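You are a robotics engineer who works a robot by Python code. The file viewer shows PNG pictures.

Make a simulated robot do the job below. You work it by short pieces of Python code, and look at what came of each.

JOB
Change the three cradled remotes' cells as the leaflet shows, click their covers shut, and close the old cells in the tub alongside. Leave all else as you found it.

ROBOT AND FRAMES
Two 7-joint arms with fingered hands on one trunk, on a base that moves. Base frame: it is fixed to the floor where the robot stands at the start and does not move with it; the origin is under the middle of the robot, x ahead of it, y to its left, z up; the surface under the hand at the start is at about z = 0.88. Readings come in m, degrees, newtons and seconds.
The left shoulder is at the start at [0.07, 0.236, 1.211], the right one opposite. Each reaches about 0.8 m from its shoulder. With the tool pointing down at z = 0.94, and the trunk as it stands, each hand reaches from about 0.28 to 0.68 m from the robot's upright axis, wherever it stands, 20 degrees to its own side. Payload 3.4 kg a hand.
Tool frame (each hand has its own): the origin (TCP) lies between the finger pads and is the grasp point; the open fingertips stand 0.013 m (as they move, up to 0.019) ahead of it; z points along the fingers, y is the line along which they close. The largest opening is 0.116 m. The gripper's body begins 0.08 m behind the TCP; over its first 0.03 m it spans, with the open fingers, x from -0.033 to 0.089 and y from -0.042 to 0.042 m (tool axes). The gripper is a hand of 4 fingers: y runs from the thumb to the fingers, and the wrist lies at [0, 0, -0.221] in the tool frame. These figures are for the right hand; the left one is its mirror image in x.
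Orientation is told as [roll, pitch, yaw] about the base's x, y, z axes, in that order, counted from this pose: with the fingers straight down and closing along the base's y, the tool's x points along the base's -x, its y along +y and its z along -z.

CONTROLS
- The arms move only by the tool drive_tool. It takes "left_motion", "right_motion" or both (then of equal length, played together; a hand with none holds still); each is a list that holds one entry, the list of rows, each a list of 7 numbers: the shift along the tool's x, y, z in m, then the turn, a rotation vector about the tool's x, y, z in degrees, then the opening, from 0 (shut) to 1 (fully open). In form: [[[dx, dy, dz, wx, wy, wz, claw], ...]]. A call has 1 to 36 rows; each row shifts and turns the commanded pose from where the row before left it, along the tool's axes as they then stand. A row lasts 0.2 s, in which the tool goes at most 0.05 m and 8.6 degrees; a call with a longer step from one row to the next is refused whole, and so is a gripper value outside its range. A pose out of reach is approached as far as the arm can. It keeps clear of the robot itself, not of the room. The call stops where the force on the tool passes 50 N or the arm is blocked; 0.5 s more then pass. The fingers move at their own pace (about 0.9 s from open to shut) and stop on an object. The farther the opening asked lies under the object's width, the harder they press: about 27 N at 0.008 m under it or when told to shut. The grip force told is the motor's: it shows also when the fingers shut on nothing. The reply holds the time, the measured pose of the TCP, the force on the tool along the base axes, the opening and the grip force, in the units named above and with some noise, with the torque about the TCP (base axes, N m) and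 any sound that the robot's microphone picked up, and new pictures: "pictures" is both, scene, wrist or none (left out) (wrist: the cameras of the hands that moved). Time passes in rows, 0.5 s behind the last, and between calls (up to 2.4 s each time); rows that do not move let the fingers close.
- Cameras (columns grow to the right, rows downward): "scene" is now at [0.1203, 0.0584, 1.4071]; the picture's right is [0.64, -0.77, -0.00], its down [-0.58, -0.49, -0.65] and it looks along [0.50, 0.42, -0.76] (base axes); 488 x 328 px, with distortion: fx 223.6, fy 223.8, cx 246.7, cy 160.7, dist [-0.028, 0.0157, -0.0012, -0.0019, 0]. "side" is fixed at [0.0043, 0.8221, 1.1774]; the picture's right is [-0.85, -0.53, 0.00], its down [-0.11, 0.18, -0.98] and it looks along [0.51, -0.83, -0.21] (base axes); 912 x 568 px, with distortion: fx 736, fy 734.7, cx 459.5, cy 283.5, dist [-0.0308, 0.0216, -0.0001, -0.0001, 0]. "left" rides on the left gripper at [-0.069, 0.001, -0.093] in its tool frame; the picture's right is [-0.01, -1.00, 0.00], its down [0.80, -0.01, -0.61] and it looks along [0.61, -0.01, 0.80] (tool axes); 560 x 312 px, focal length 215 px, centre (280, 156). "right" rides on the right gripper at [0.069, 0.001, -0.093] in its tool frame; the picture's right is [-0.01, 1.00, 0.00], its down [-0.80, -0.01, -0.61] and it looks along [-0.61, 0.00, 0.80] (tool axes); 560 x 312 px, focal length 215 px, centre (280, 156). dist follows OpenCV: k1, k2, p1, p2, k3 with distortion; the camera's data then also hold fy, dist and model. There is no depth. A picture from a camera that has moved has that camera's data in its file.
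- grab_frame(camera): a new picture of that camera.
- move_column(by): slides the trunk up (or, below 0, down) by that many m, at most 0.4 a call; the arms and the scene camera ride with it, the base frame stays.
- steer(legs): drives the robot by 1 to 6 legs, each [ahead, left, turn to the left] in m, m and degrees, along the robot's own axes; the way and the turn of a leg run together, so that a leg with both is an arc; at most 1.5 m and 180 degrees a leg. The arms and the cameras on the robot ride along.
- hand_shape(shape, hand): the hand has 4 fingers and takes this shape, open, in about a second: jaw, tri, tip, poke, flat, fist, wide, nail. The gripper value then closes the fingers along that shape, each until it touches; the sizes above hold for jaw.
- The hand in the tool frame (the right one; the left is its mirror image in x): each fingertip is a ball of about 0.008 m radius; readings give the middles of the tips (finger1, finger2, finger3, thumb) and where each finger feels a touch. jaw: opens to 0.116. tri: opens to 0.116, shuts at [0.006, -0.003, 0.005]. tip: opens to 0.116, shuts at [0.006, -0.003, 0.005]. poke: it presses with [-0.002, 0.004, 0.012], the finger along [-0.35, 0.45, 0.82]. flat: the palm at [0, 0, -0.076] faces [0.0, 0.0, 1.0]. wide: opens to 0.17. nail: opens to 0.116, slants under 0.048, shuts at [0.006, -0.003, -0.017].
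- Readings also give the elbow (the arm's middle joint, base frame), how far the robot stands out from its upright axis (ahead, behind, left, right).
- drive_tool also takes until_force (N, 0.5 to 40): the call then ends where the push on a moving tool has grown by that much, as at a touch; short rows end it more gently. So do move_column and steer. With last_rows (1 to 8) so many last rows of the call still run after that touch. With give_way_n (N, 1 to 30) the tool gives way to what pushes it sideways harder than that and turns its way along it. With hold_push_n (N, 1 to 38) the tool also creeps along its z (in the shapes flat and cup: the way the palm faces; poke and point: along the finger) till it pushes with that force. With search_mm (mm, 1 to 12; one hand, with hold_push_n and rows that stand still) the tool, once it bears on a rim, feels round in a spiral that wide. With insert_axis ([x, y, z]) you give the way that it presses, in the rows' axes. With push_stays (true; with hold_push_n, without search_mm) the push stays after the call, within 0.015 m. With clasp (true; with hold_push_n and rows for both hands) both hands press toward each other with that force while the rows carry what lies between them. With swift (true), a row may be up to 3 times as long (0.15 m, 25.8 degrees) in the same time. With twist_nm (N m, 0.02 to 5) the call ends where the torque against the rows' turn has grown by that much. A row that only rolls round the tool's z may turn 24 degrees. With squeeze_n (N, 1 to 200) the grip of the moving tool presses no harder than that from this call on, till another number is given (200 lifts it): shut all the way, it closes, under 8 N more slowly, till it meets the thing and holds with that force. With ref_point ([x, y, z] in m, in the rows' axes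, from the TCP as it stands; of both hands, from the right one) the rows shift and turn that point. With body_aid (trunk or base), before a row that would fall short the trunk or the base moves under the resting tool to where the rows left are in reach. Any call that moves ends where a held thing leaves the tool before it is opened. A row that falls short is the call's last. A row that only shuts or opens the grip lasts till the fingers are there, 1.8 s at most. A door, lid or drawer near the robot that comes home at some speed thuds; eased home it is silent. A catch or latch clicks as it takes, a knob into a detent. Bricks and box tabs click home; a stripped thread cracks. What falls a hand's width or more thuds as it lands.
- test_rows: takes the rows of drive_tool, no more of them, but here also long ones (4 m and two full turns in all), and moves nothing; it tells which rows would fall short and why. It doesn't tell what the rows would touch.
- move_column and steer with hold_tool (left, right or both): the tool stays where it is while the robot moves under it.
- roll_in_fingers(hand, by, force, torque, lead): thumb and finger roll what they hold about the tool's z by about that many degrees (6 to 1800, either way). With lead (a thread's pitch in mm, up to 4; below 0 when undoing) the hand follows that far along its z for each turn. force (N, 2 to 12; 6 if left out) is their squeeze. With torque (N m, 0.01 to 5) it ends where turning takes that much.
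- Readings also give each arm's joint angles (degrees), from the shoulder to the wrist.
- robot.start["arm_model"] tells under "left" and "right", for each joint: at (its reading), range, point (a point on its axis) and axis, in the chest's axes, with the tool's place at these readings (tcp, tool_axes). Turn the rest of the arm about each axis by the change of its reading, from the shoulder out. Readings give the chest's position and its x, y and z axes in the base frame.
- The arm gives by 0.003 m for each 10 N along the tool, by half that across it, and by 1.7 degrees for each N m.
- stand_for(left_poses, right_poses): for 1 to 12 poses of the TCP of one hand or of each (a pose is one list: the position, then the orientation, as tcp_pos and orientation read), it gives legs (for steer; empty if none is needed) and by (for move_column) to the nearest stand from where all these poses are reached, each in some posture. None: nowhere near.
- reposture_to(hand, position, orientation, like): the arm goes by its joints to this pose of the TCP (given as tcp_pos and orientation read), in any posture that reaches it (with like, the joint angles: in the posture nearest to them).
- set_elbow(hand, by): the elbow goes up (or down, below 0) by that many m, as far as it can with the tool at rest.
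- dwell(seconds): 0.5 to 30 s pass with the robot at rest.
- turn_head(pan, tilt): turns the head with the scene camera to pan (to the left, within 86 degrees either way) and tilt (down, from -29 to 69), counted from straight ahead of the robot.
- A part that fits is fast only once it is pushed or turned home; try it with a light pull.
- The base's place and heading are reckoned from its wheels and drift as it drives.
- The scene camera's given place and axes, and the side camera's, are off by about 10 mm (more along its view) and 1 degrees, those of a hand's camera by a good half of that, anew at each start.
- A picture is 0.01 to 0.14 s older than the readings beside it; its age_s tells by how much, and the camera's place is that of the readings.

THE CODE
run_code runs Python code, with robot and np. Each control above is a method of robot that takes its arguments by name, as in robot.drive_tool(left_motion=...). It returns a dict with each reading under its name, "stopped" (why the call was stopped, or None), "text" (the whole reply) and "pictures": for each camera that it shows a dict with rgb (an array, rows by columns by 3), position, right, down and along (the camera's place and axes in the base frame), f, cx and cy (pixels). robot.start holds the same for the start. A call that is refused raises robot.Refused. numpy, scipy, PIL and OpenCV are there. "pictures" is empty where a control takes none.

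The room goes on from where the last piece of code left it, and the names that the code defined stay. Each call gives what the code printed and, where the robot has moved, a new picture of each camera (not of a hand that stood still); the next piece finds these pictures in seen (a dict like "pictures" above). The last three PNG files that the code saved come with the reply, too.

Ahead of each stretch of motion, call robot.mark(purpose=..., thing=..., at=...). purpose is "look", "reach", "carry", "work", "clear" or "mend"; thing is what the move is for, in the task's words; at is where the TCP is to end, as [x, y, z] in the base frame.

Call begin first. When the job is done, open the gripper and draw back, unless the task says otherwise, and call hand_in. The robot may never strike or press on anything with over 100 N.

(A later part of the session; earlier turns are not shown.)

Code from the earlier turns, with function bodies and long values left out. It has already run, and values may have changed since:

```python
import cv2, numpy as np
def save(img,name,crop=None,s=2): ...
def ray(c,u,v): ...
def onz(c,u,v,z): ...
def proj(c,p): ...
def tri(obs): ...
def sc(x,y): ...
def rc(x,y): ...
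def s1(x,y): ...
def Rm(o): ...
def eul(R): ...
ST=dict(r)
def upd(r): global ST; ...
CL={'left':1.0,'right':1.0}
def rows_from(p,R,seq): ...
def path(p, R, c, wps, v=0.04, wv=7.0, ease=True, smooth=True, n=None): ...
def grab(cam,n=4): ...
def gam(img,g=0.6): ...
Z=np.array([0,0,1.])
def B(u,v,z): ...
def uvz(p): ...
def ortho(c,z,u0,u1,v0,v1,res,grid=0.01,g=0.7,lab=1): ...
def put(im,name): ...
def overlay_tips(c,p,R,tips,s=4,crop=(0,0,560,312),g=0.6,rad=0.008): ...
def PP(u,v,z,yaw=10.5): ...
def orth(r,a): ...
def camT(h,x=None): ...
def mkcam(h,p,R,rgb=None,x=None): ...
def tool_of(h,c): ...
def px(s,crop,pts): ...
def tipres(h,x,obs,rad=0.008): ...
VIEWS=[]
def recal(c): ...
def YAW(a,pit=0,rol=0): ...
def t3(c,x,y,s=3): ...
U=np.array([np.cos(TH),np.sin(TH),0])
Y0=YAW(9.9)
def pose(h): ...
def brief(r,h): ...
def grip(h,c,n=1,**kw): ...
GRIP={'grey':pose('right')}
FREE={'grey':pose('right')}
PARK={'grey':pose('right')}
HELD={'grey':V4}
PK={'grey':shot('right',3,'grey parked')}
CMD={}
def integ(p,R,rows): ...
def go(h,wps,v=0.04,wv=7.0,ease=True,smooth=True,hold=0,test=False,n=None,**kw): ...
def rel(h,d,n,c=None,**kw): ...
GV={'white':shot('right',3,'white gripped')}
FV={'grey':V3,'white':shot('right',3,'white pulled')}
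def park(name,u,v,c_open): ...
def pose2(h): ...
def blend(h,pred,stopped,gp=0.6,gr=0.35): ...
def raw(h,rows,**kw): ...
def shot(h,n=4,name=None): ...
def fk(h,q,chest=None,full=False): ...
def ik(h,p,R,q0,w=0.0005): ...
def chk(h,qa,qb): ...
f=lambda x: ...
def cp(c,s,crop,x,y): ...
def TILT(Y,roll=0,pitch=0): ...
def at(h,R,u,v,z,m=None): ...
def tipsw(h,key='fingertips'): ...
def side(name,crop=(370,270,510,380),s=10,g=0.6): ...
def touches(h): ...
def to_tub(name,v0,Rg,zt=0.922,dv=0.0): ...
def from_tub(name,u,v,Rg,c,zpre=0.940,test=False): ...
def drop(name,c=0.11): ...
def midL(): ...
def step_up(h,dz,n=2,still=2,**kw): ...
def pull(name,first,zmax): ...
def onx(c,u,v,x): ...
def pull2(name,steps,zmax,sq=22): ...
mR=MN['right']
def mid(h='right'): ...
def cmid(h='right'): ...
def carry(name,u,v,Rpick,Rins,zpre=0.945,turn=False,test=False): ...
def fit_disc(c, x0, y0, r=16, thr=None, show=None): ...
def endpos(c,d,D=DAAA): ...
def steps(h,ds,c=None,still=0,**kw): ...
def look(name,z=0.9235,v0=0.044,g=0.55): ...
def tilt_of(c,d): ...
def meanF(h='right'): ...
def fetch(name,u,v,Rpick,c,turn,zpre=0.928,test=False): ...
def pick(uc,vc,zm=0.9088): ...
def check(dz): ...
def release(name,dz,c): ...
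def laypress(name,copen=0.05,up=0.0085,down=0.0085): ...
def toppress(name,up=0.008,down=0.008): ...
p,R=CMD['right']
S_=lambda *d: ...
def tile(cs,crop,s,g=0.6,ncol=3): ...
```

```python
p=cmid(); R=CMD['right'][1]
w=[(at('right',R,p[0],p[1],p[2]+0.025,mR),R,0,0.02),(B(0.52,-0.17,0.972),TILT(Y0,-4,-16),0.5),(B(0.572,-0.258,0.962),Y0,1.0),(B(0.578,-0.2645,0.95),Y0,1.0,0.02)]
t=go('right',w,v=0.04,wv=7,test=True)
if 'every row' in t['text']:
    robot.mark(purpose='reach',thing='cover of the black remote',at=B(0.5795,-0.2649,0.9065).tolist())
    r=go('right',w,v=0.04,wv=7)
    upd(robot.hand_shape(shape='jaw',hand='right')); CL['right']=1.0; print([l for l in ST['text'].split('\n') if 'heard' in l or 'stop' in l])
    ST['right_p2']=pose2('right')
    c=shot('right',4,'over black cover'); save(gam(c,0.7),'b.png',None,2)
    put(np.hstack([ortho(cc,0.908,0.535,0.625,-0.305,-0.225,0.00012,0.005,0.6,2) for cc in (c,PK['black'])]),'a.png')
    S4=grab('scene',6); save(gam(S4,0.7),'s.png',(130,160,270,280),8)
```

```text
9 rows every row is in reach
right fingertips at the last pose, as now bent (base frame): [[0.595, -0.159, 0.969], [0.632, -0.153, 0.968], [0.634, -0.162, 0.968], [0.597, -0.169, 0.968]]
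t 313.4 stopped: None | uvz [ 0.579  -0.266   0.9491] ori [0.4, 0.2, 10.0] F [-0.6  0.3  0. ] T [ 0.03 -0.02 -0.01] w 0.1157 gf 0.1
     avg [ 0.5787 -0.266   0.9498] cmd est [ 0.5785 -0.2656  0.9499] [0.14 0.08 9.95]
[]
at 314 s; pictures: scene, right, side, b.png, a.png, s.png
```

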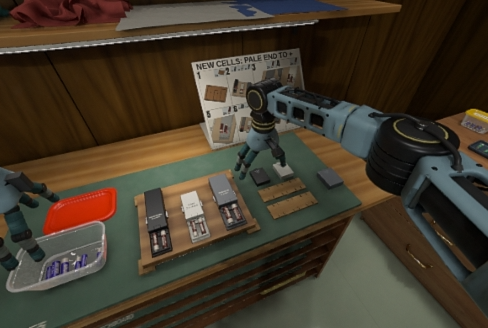

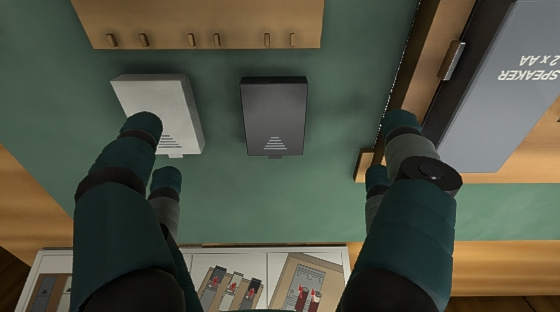

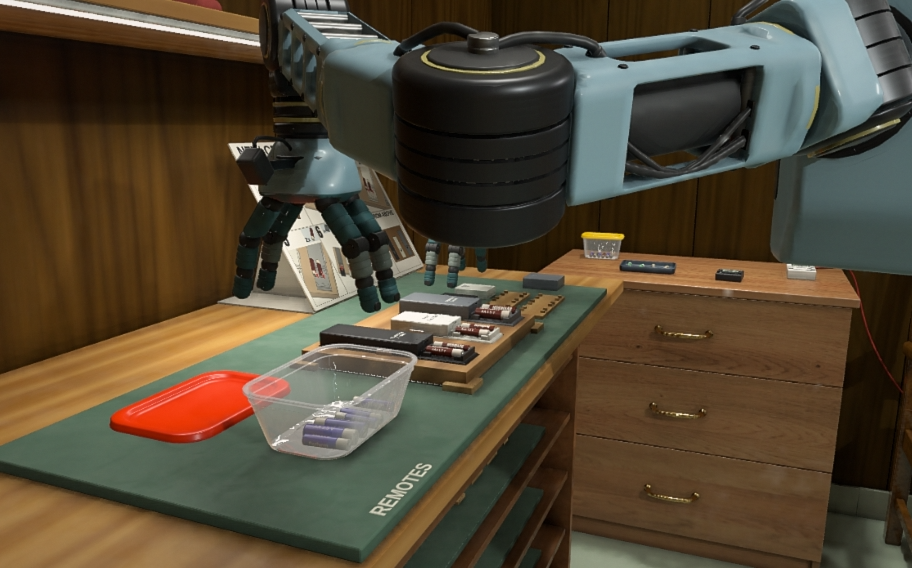

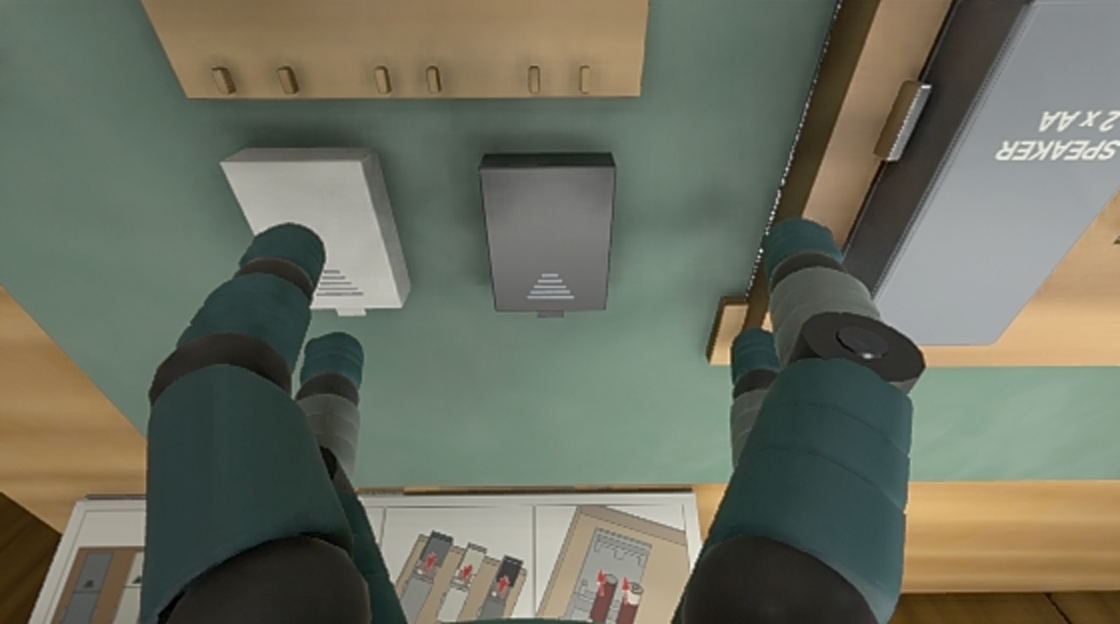

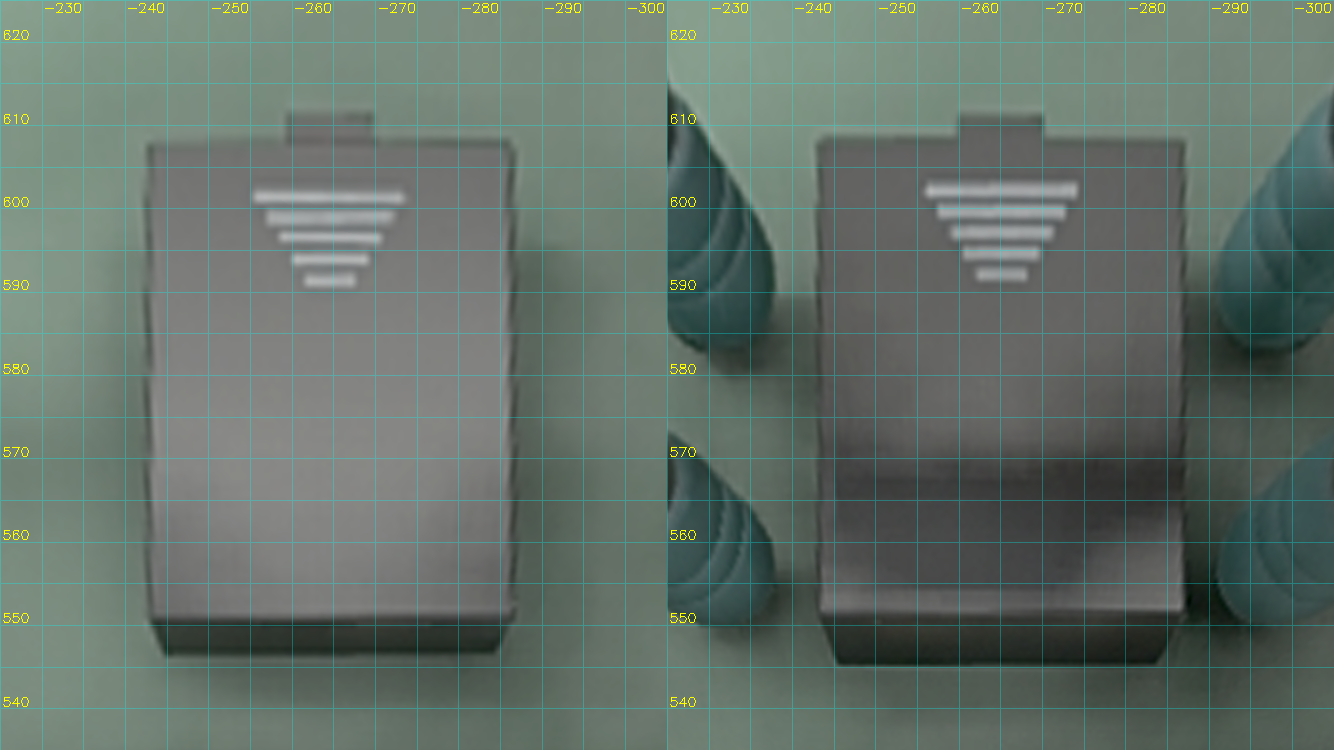

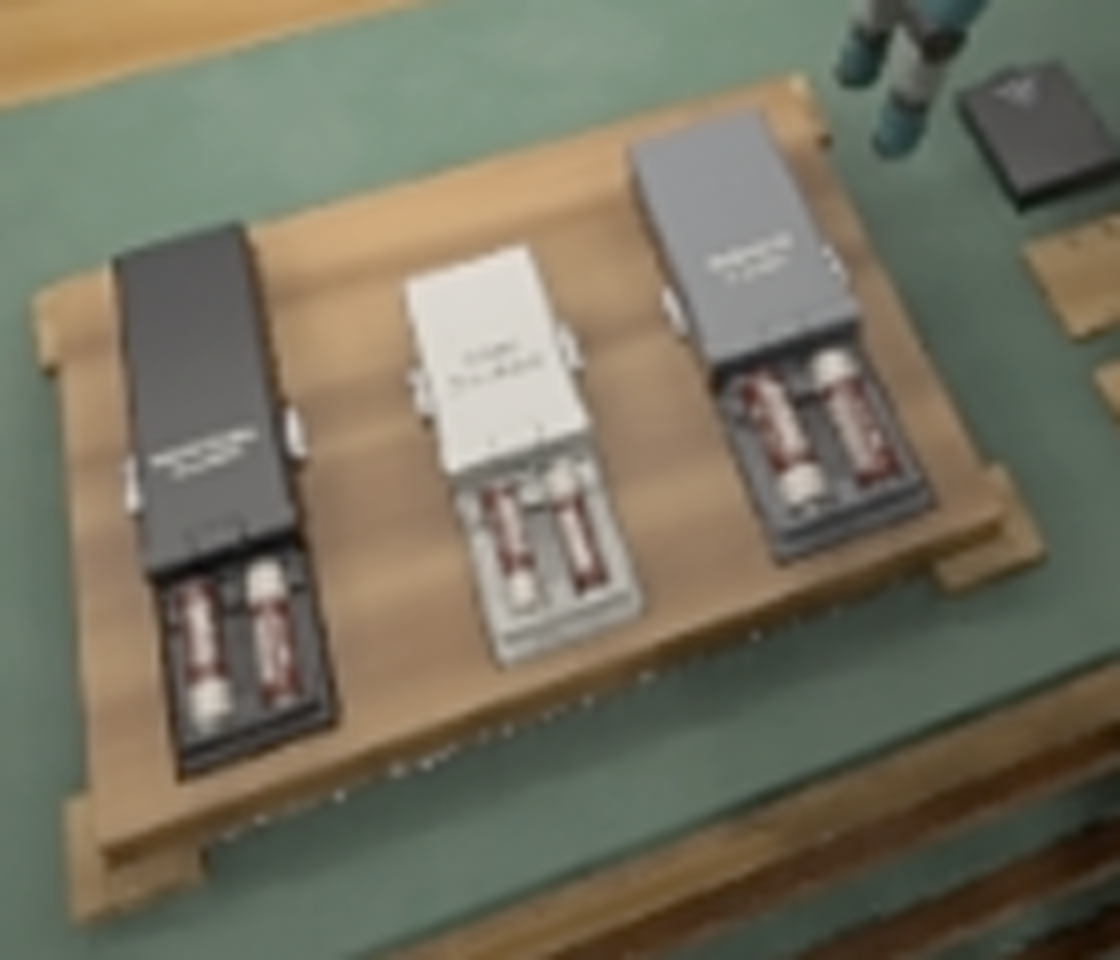

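```python
def take_cover(name,u,v,c_open,c_grip,z=0.9066):
    robot.mark(purpose='reach',thing='cover of the %s remote'%name,at=B(u,v,z).tolist())
    p=uvz(CMD['right'][0])
    r=go('right',[(B(u,v,max(0.935,min(p[2]-0.008,0.94))),Y0,c_open,0.006),(B(u,v,z),Y0,c_open,0.012)],v=0.012)
    if r['stopped'] or np.linalg.norm(r['right_force'])>6: return None
    r=grip('right',c_grip,n=2,squeeze_n=18); touches('right')
    return shot('right',4,name+' regripped')
RG_={}
RG_['black']=take_cover('black',0.579,-0.2645,0.49,0.28)
put(tile([RG_['black'],HELD['black'],FV['black']],(140,0,420,220),2.2),'a.png')
```

```text
t 316.0 stopped: None | uvz [ 0.5795 -0.2623  0.9073] ori [0.1, 0.0, 10.2] F [ 0.4 -0.2  0.4] T [ 0.02 -0.01 -0.02] w 0.0551 gf 0.1
     avg [ 0.5793 -0.2629  0.9076] cmd est [ 0.5791 -0.2639  0.907 ] [0.05 0.01 9.99]
t 317.1 stopped: None | uvz [ 0.5797 -0.2625  0.9074] ori [0.2, -0.1, 10.2] F [ 0.5  0.5 -0.7] T [-0.02 -0.04 -0.01] w 0.0398 gf 18.2
    right_touch: [[0.0195, 0.0224, 0.0054], [-0.019, 0.0213, 0.0048], [-0.0191, -0.0225, 0.0042], [0.0188, -0.0212, 0.004]]
     avg [ 0.5795 -0.263   0.9077] cmd est [ 0.5792 -0.2636  0.9072] [ 0.06  0.   10.  ]
   f1 touch [ 0.5599 -0.2407  0.9024] tip [ 0.5605 -0.2351  0.9026] rel mm [-0.6 -5.6 -0.2]
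   f2 touch [ 0.5984 -0.2416  0.903 ] tip [ 0.5984 -0.2362  0.9032] rel mm [ 0.  -5.4 -0.2]
   f3 touch [ 0.5987 -0.2854  0.9035] tip [ 0.5984 -0.291   0.9033] rel mm [0.3 5.6 0.2]
   th touch [ 0.5608 -0.2843  0.9037] tip [ 0.5607 -0.2898  0.9033] rel mm [0.1 5.5 0.3]
at 317 s; pictures: scene, right, side, a.png
```

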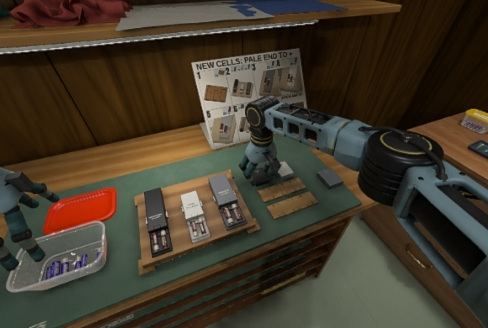

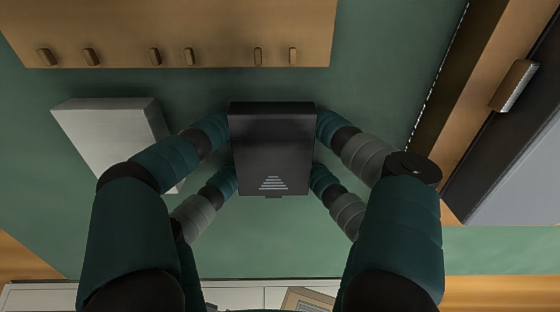

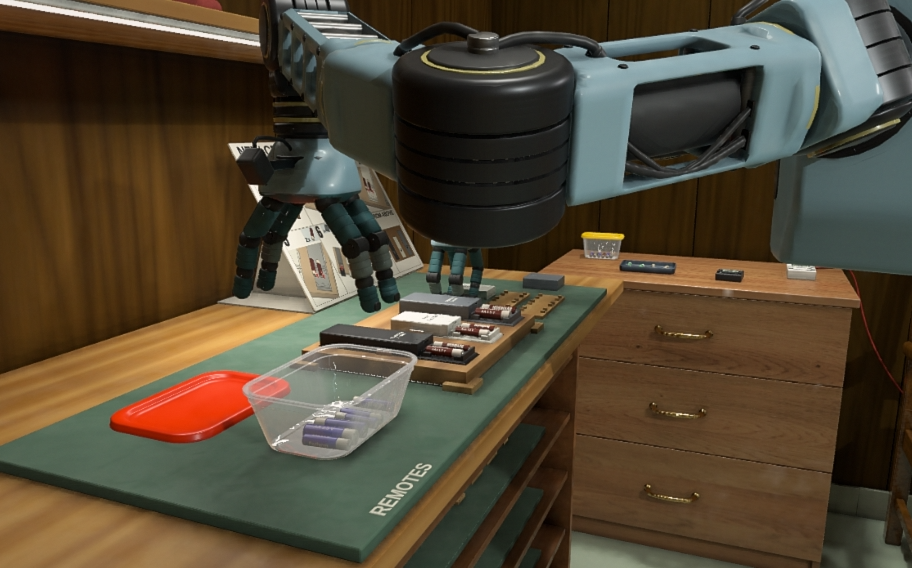

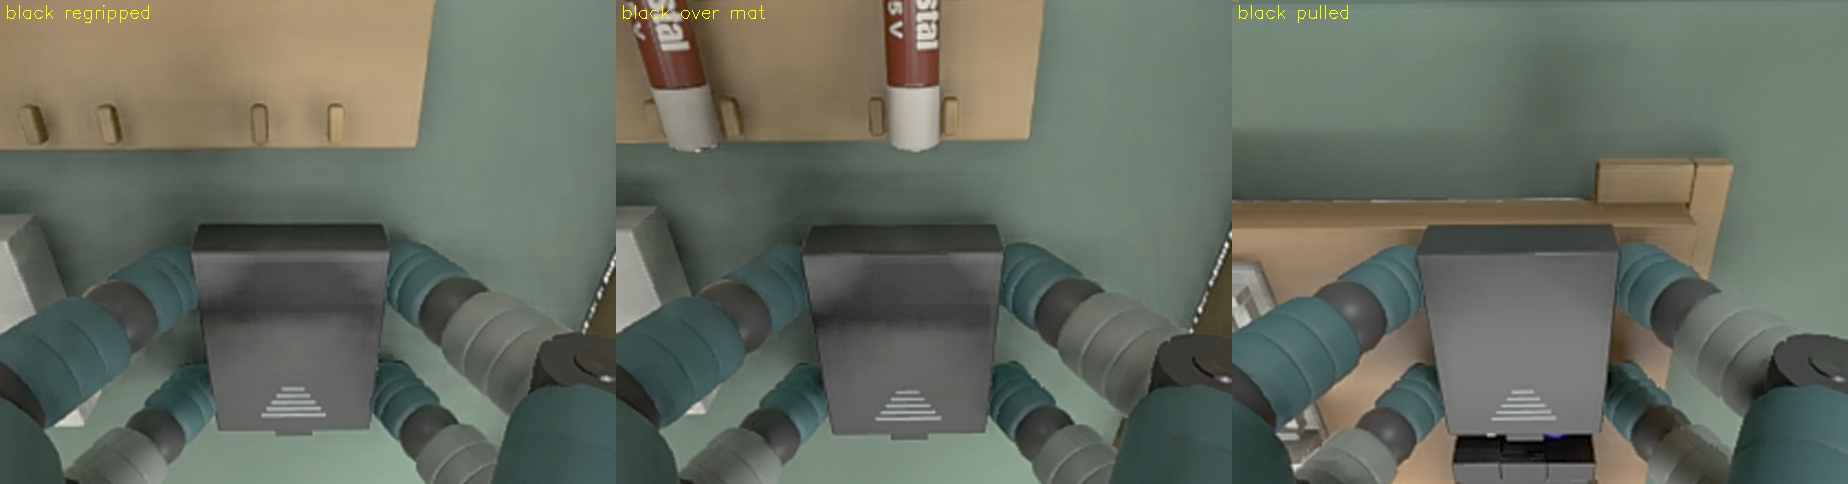

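```python
def bring_cover(name,u,v,zpre,test=False):
    p=uvz(CMD['right'][0]); c=CL['right']
    if not test: robot.mark(purpose='carry',thing='cover of the %s remote'%name,at=B(u,v,0.929).tolist())
    return go('right',[(B(p[0],p[1],0.935),Y0,c,0.016),(B(p[0]-0.012,p[1]+0.03,0.966),Y0,c,0.035),(B(u+0.008,v-0.035,0.97),Y0,c),(B(u,v,0.962),Y0,c,0.028),(B(u,v,zpre),Y0,c,0.012)],v=0.042,test=test)
bring_cover('black',0.4515,0.0445,0.945,test=True)
r=bring_cover('black',0.4515,0.0445,0.945)
c=CB=shot('right',5,'black cover over bay')
put(tile([c,FV['black']],(140,0,420,240),3,0.6,2),'b.png')
```

```text
14 rows every row is in reach
right fingertips at the last pose, as now bent (base frame): [[0.414, 0.147, 0.938], [0.451, 0.152, 0.938], [0.46, 0.099, 0.939], [0.423, 0.093, 0.939]]
t 320.4 stopped: None | uvz [0.4523 0.0463 0.9441] ori [-0.1, -0.1, 9.9] F [ 0.1 -0.1 -0.6] T [0.02 0.04 0.03] w 0.0398 gf 17.5
    right_touch: [[0.019, 0.0228, 0.0051], [-0.0177, 0.0219, 0.0044], [-0.0196, -0.0222, 0.0045], [0.0174, -0.0223, 0.0045]]
     avg [0.4523 0.0462 0.944 ] cmd est [0.4521 0.0457 0.9443] [-0.03 -0.02  9.9 ]
at 320 s; pictures: scene, right, side, b.png
```

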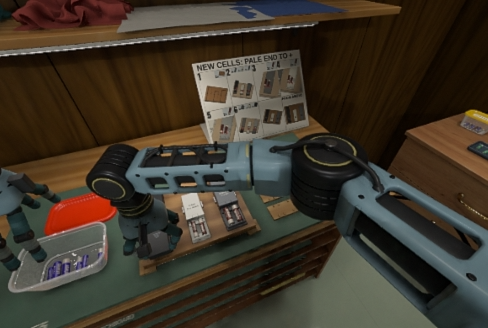

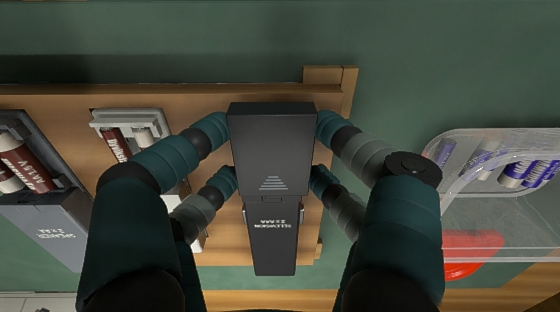

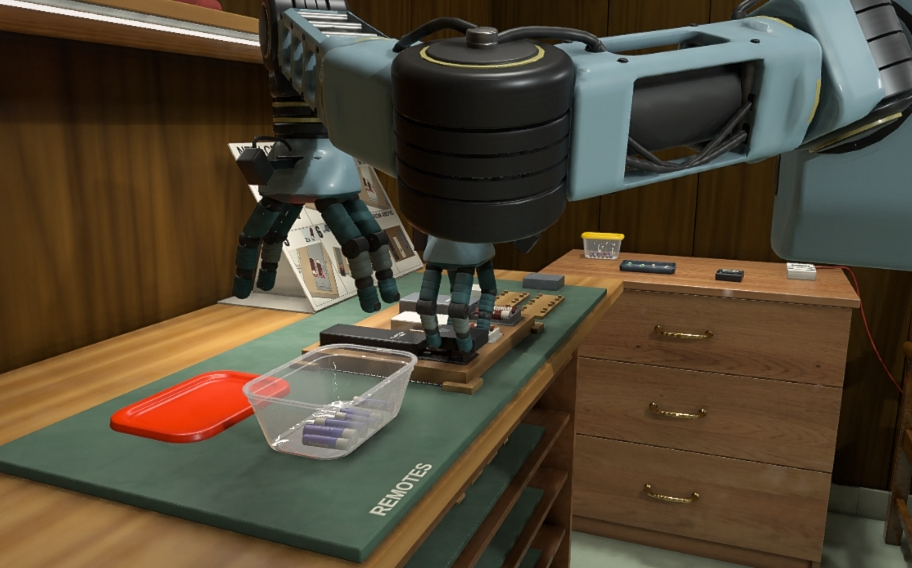

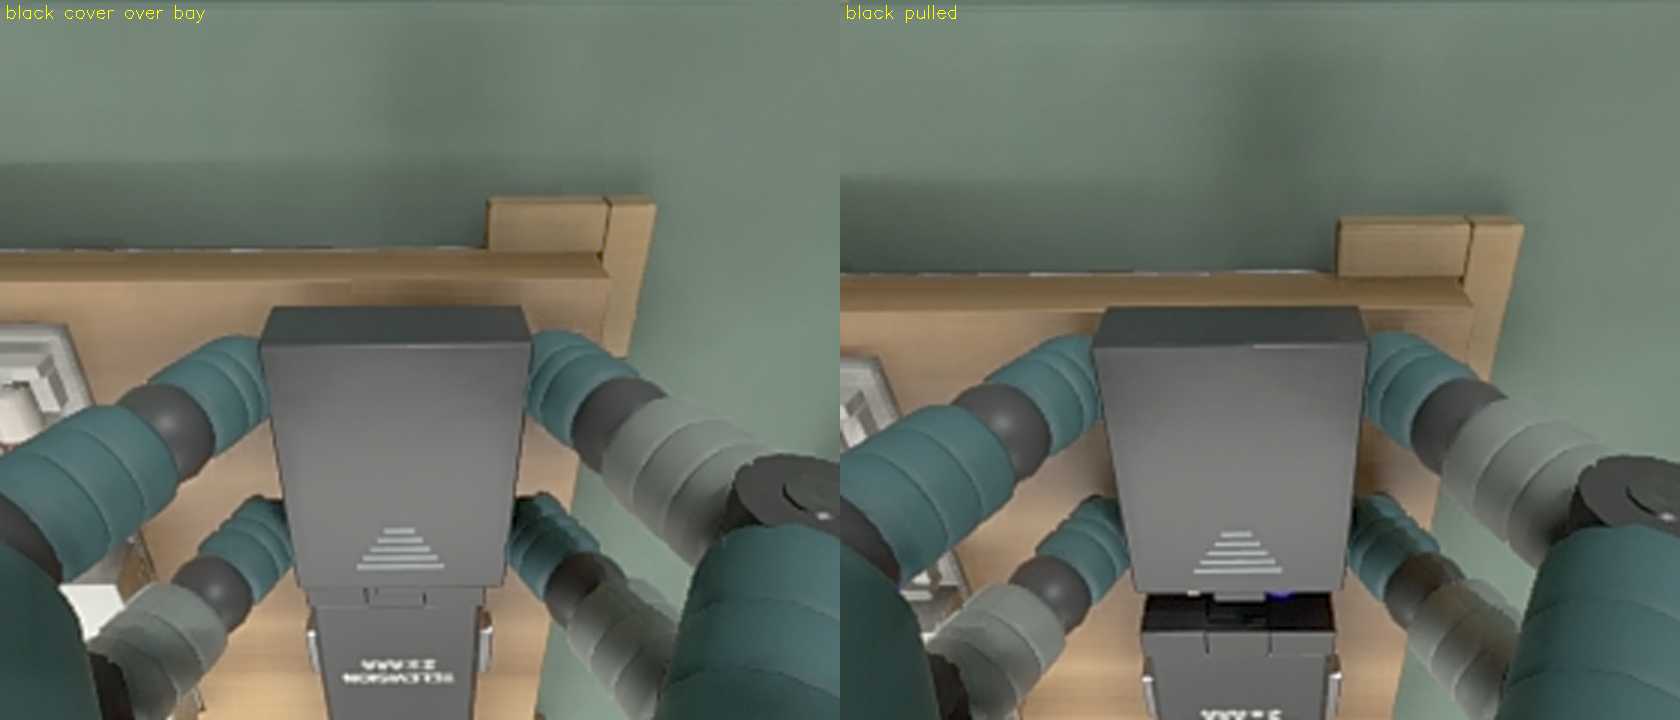

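```python
def cover_meas(c,ztop,zbody,v0,g=0.5,name='a.png',ref=None):
    a=ortho(c,ztop,0.415,0.505,v0-0.03,v0+0.03,0.0001,0.005,g,2)
    b=ortho(c,zbody,0.48,0.57,v0-0.03,v0+0.03,0.0001,0.005,g,2)
    ims=[a,b]
    if ref is not None: ims.append(ortho(ref,zbody,0.48,0.57,v0-0.03,v0+0.03,0.0001,0.005,g,2))
    put(np.hstack(ims),name)
cover_meas(CB,0.9443,0.9315,0.045,ref=GV['black'])
```

```text
Traceback (most recent call last):
  File "code134", line 7, in <module>
    cover_meas(CB,0.9443,0.9315,0.045,ref=GV['black'])
    ~~~~~~~~~~^^^^^^^^^^^^^^^^^^^^^^^^^^^^^^^^^^^^^^^^
  File "code134", line 6, in cover_meas
    put(np.hstack(ims),name)
        ~~~~~~~~~^^^^^
ValueError: all the input array dimensions except for the concatenation axis must match exactly, but along dimension 0, the array at index 0 has size 901 and the array at index 1 has size 900
at 320 s; pictures: none, as the robot has not moved
```

```python
def hcat(ims):
    h=min(i.shape[0] for i in ims); return np.hstack([i[:h] for i in ims])
def cover_meas(c,ztop,zbody,v0,g=0.5,name='a.png',ref=None):
    a=ortho(c,ztop,0.415,0.505,v0-0.03,v0+0.03,0.0001,0.005,g,2)
    b=ortho(c,zbody,0.48,0.57,v0-0.03,v0+0.03,0.0001,0.005,g,2)
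    ims=[a,b]
    if ref is not None: ims.append(ortho(ref,zbody,0.48,0.57,v0-0.03,v0+0.03,0.0001,0.005,g,2))
    put(hcat(ims),name)
cover_meas(CB,0.9443,0.9315,0.045,ref=GV['black'])
print(uvz(CB['position']))
```

```text
[0.3785 0.0504 1.0403]
at 320 s; pictures: a.png
```

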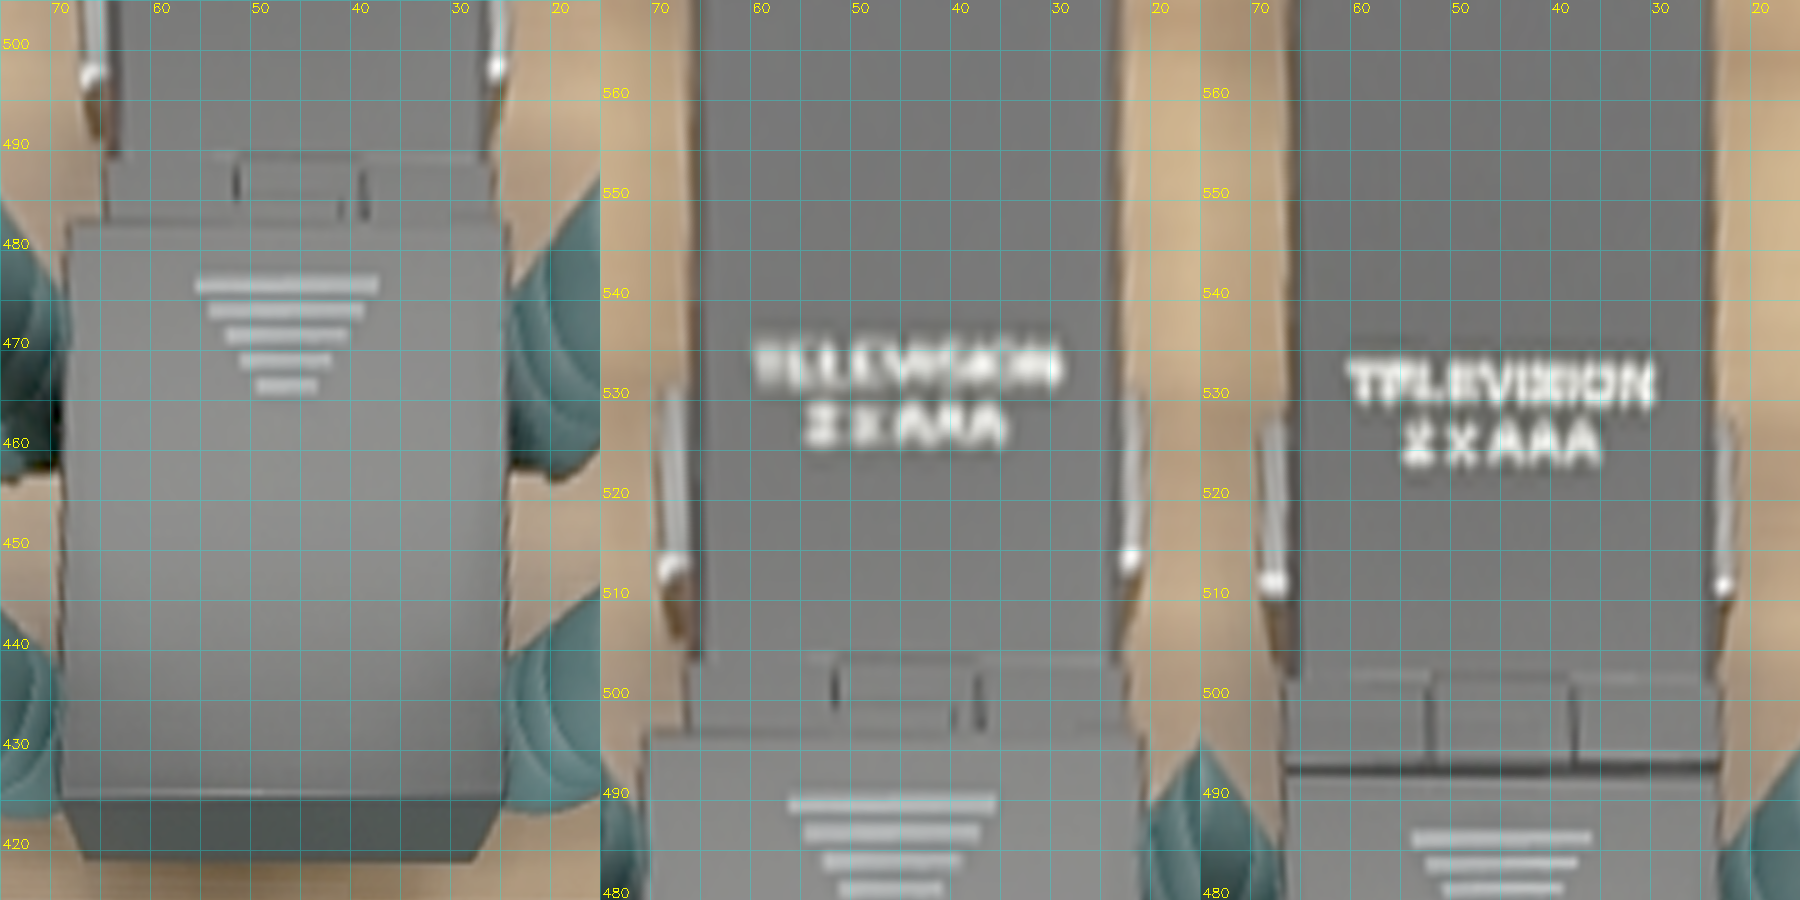

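```python
p,R=CMD['right']; wz=R.T@Z*0.5
r=raw('right',[[*(R.T@B(0,-0.001,-0.002)),*wz,CL['right']],[*(R.T@B(0,0,-0.002)),0,0,0,CL['right']]])
c=CB=shot('right',5,'black cover over bay 2')
zt=uvz(ST['right_p2'][0])[2]+0.0003
cover_meas(CB,zt,0.9315,0.045)
```

```text
t 321.2 stopped: None | uvz [0.4509 0.0457 0.9392] ori [-0.2, 0.1, 10.4] F [-0.5  0.1 -0.4] T [ 0.01  0.02 -0.01] w 0.0398 gf 18.4
    right_touch: [[0.0186, 0.0228, 0.0056], [-0.0186, 0.0225, 0.005], [-0.0187, -0.0217, 0.0044], [0.0176, -0.0219, 0.0043]]
     avg [0.4509 0.0452 0.9391] cmd est [0.4516 0.0449 0.9398] [-0.07  0.   10.4 ]
at 321 s; pictures: scene, right, side, a.png
```

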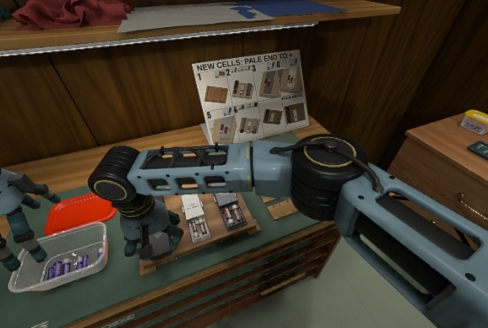

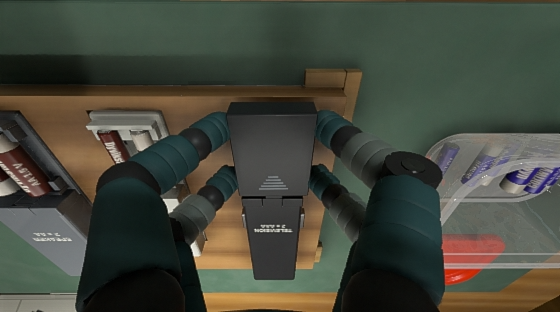

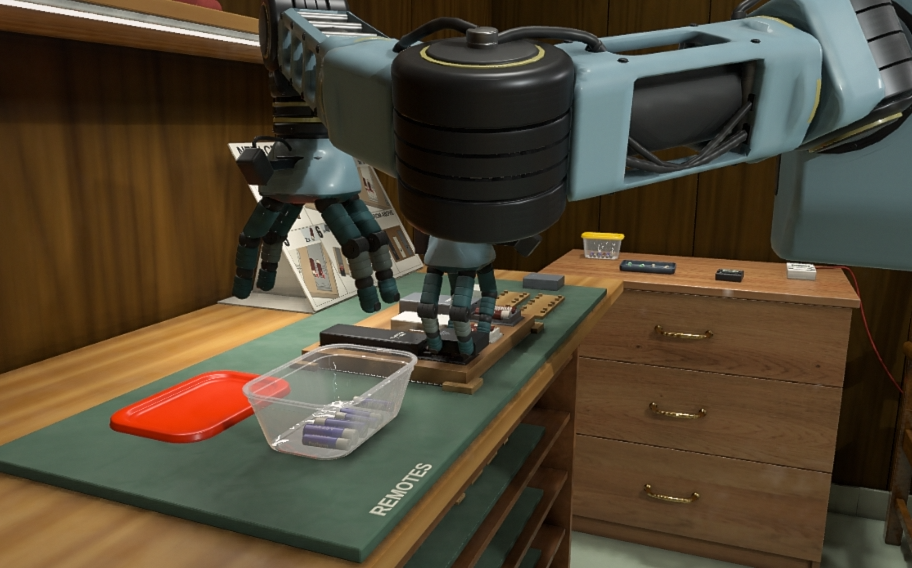

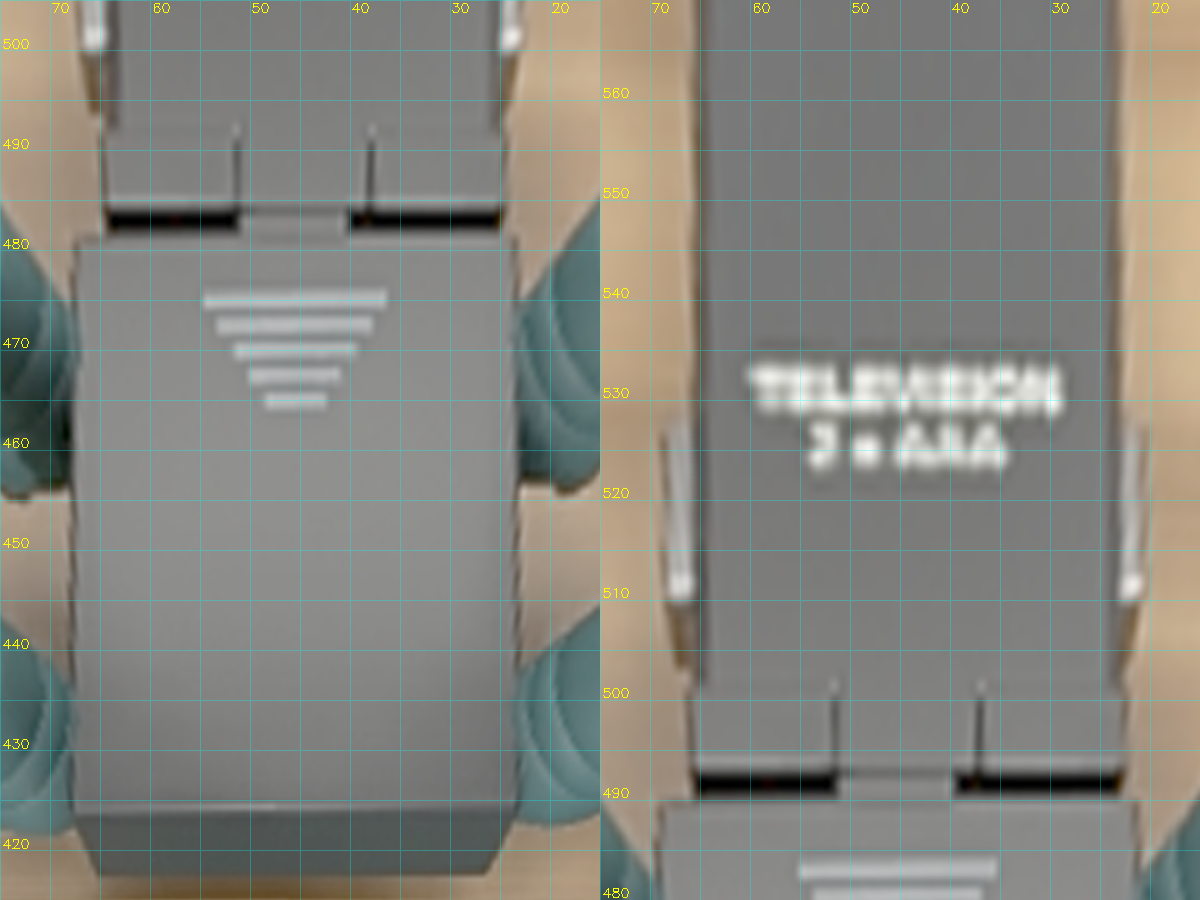

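```python
r=steps('right',[(0,-0.0012,0)]+[(0,0,-0.0015)]*7,until_force=3)
c=CB=shot('right',5,'black cover down')
zt=uvz(ST['right_p2'][0])[2]+0.0003
cover_meas(CB,zt,0.9315,0.045)
put(tile([c,FV['black']],(190,90,360,230),5,0.5,2),'b.png')
side('s.png',(400,300,520,390),8)
```

```text
t 323.2 stopped: None | uvz [0.4515 0.0427 0.9288] ori [-0.1, 0.0, 10.4] F [0.  0.6 1.7] T [ 0.02 -0.02  0.01] w 0.0399 gf 17.7
    right_touch: [[0.0188, 0.0233, 0.0042], [-0.019, 0.0221, 0.0042], [-0.0188, -0.0215, 0.0036], [0.0175, -0.0222, 0.0044]]
     avg [0.4516 0.0428 0.9294] cmd est [0.4516 0.0433 0.9294] [-0.09 -0.01 10.39]
at 323 s; pictures: scene, right, side, a.png, b.png, s.png
```

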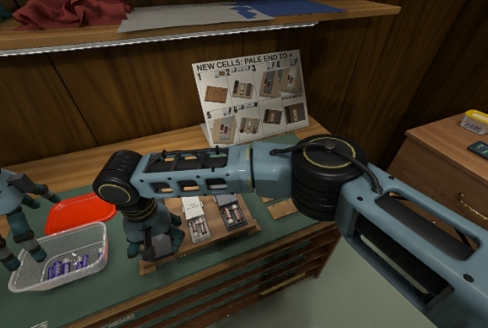

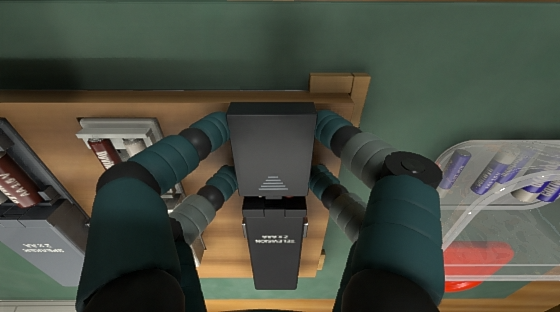

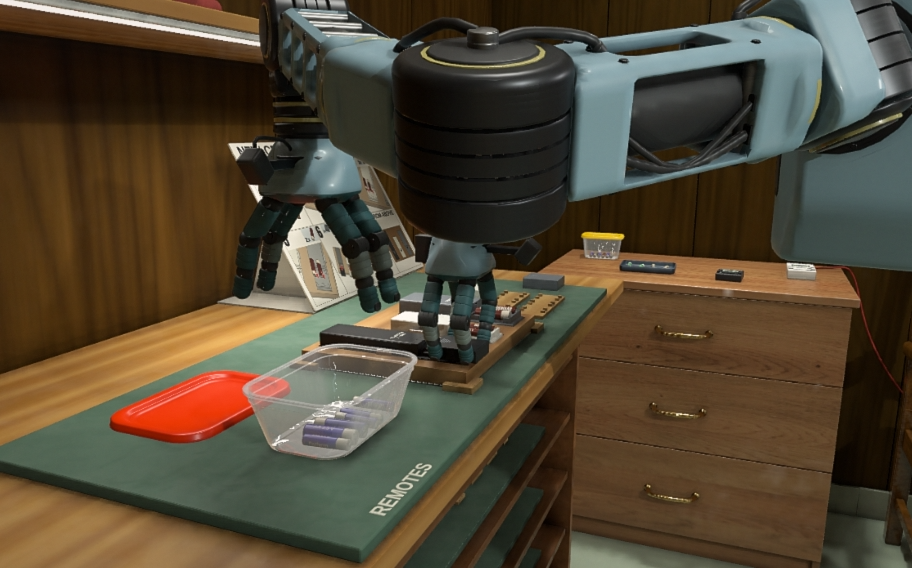

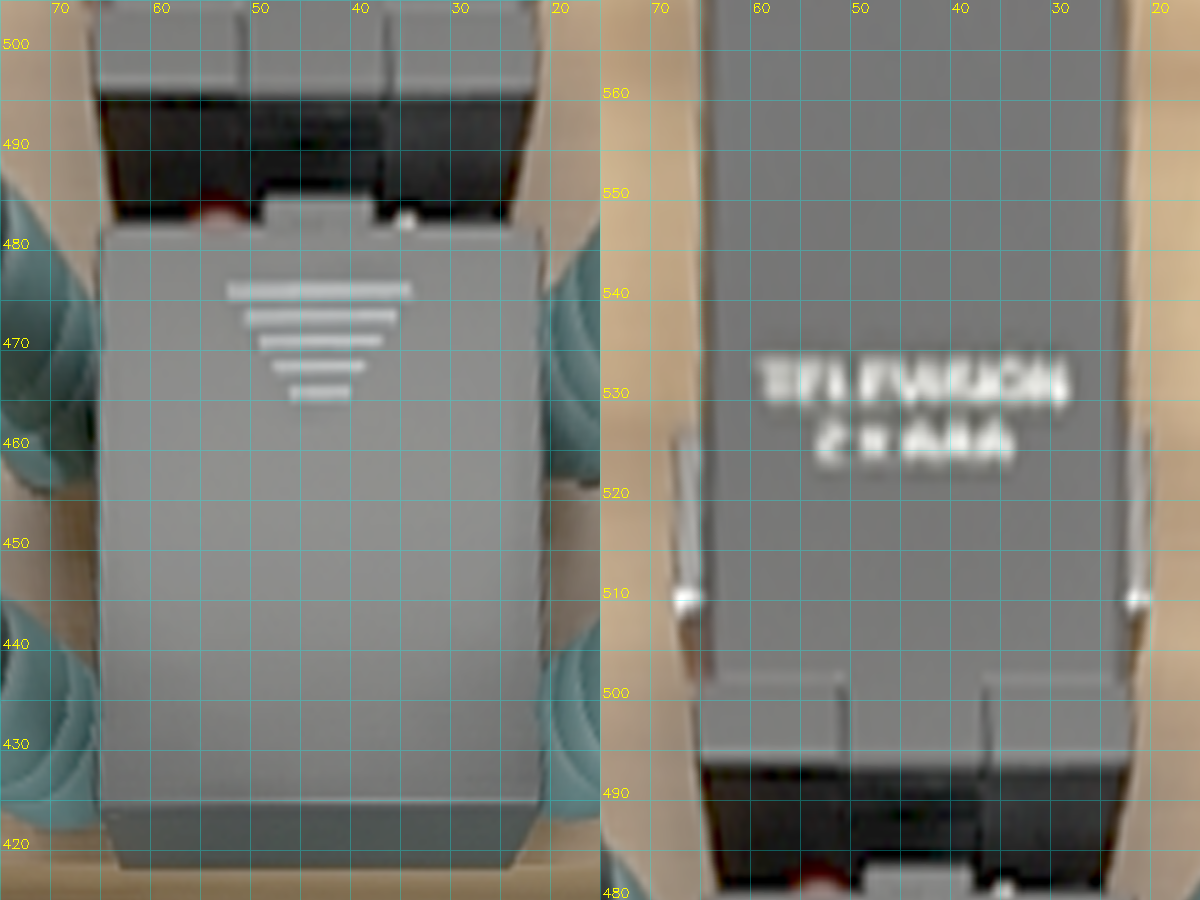

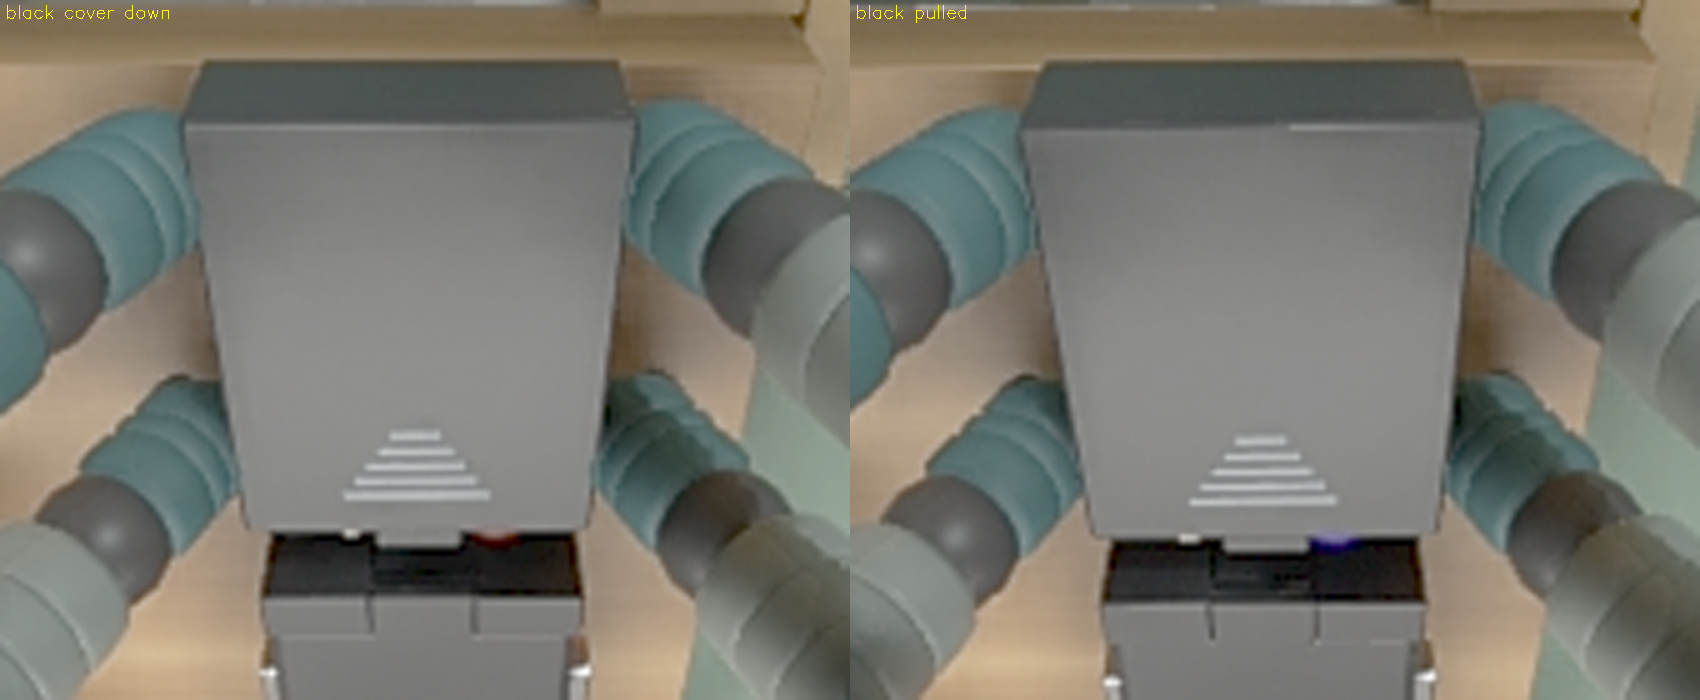

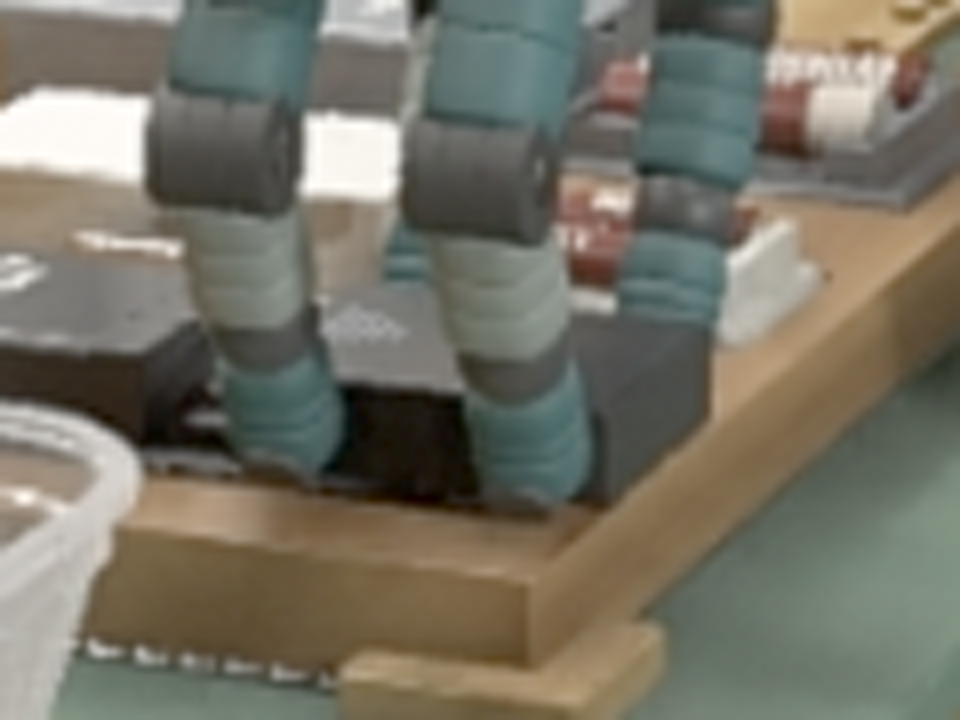

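```python
robot.mark(purpose='work',thing='cover of the black remote',at=(CMD['right'][0]+0.013*U).tolist())
r=steps('right',[(0.002,0.0002,0)]+[(0.002,0,0)]*3+[(0.0015,0,0)]*2+[(0.001,0,0)]*3,until_force=16)
c=CB=shot('right',5,'black cover slid')
put(tile([c,GV['black']],(190,90,360,230),5,0.5,2),'b.png')
```

```text
t 325.4 stopped: None | uvz [0.4643 0.0436 0.9307] ori [-0.1, 0.0, 10.5] F [-4.1  0.5  1.2] T [ 0.03 -0.04  0.  ] w 0.0399 gf 17.5
    right_touch: [[0.0188, 0.0231, 0.0054], [-0.0192, 0.0223, 0.0034], [-0.0197, -0.0221, 0.0037], [0.0188, -0.0224, 0.0041]]
    heard: snap
     avg [0.4644 0.0435 0.9306] cmd est [0.4656 0.0435 0.9294] [-0.09 -0.01 10.39]
at 325 s; pictures: scene, right, side, b.png
```

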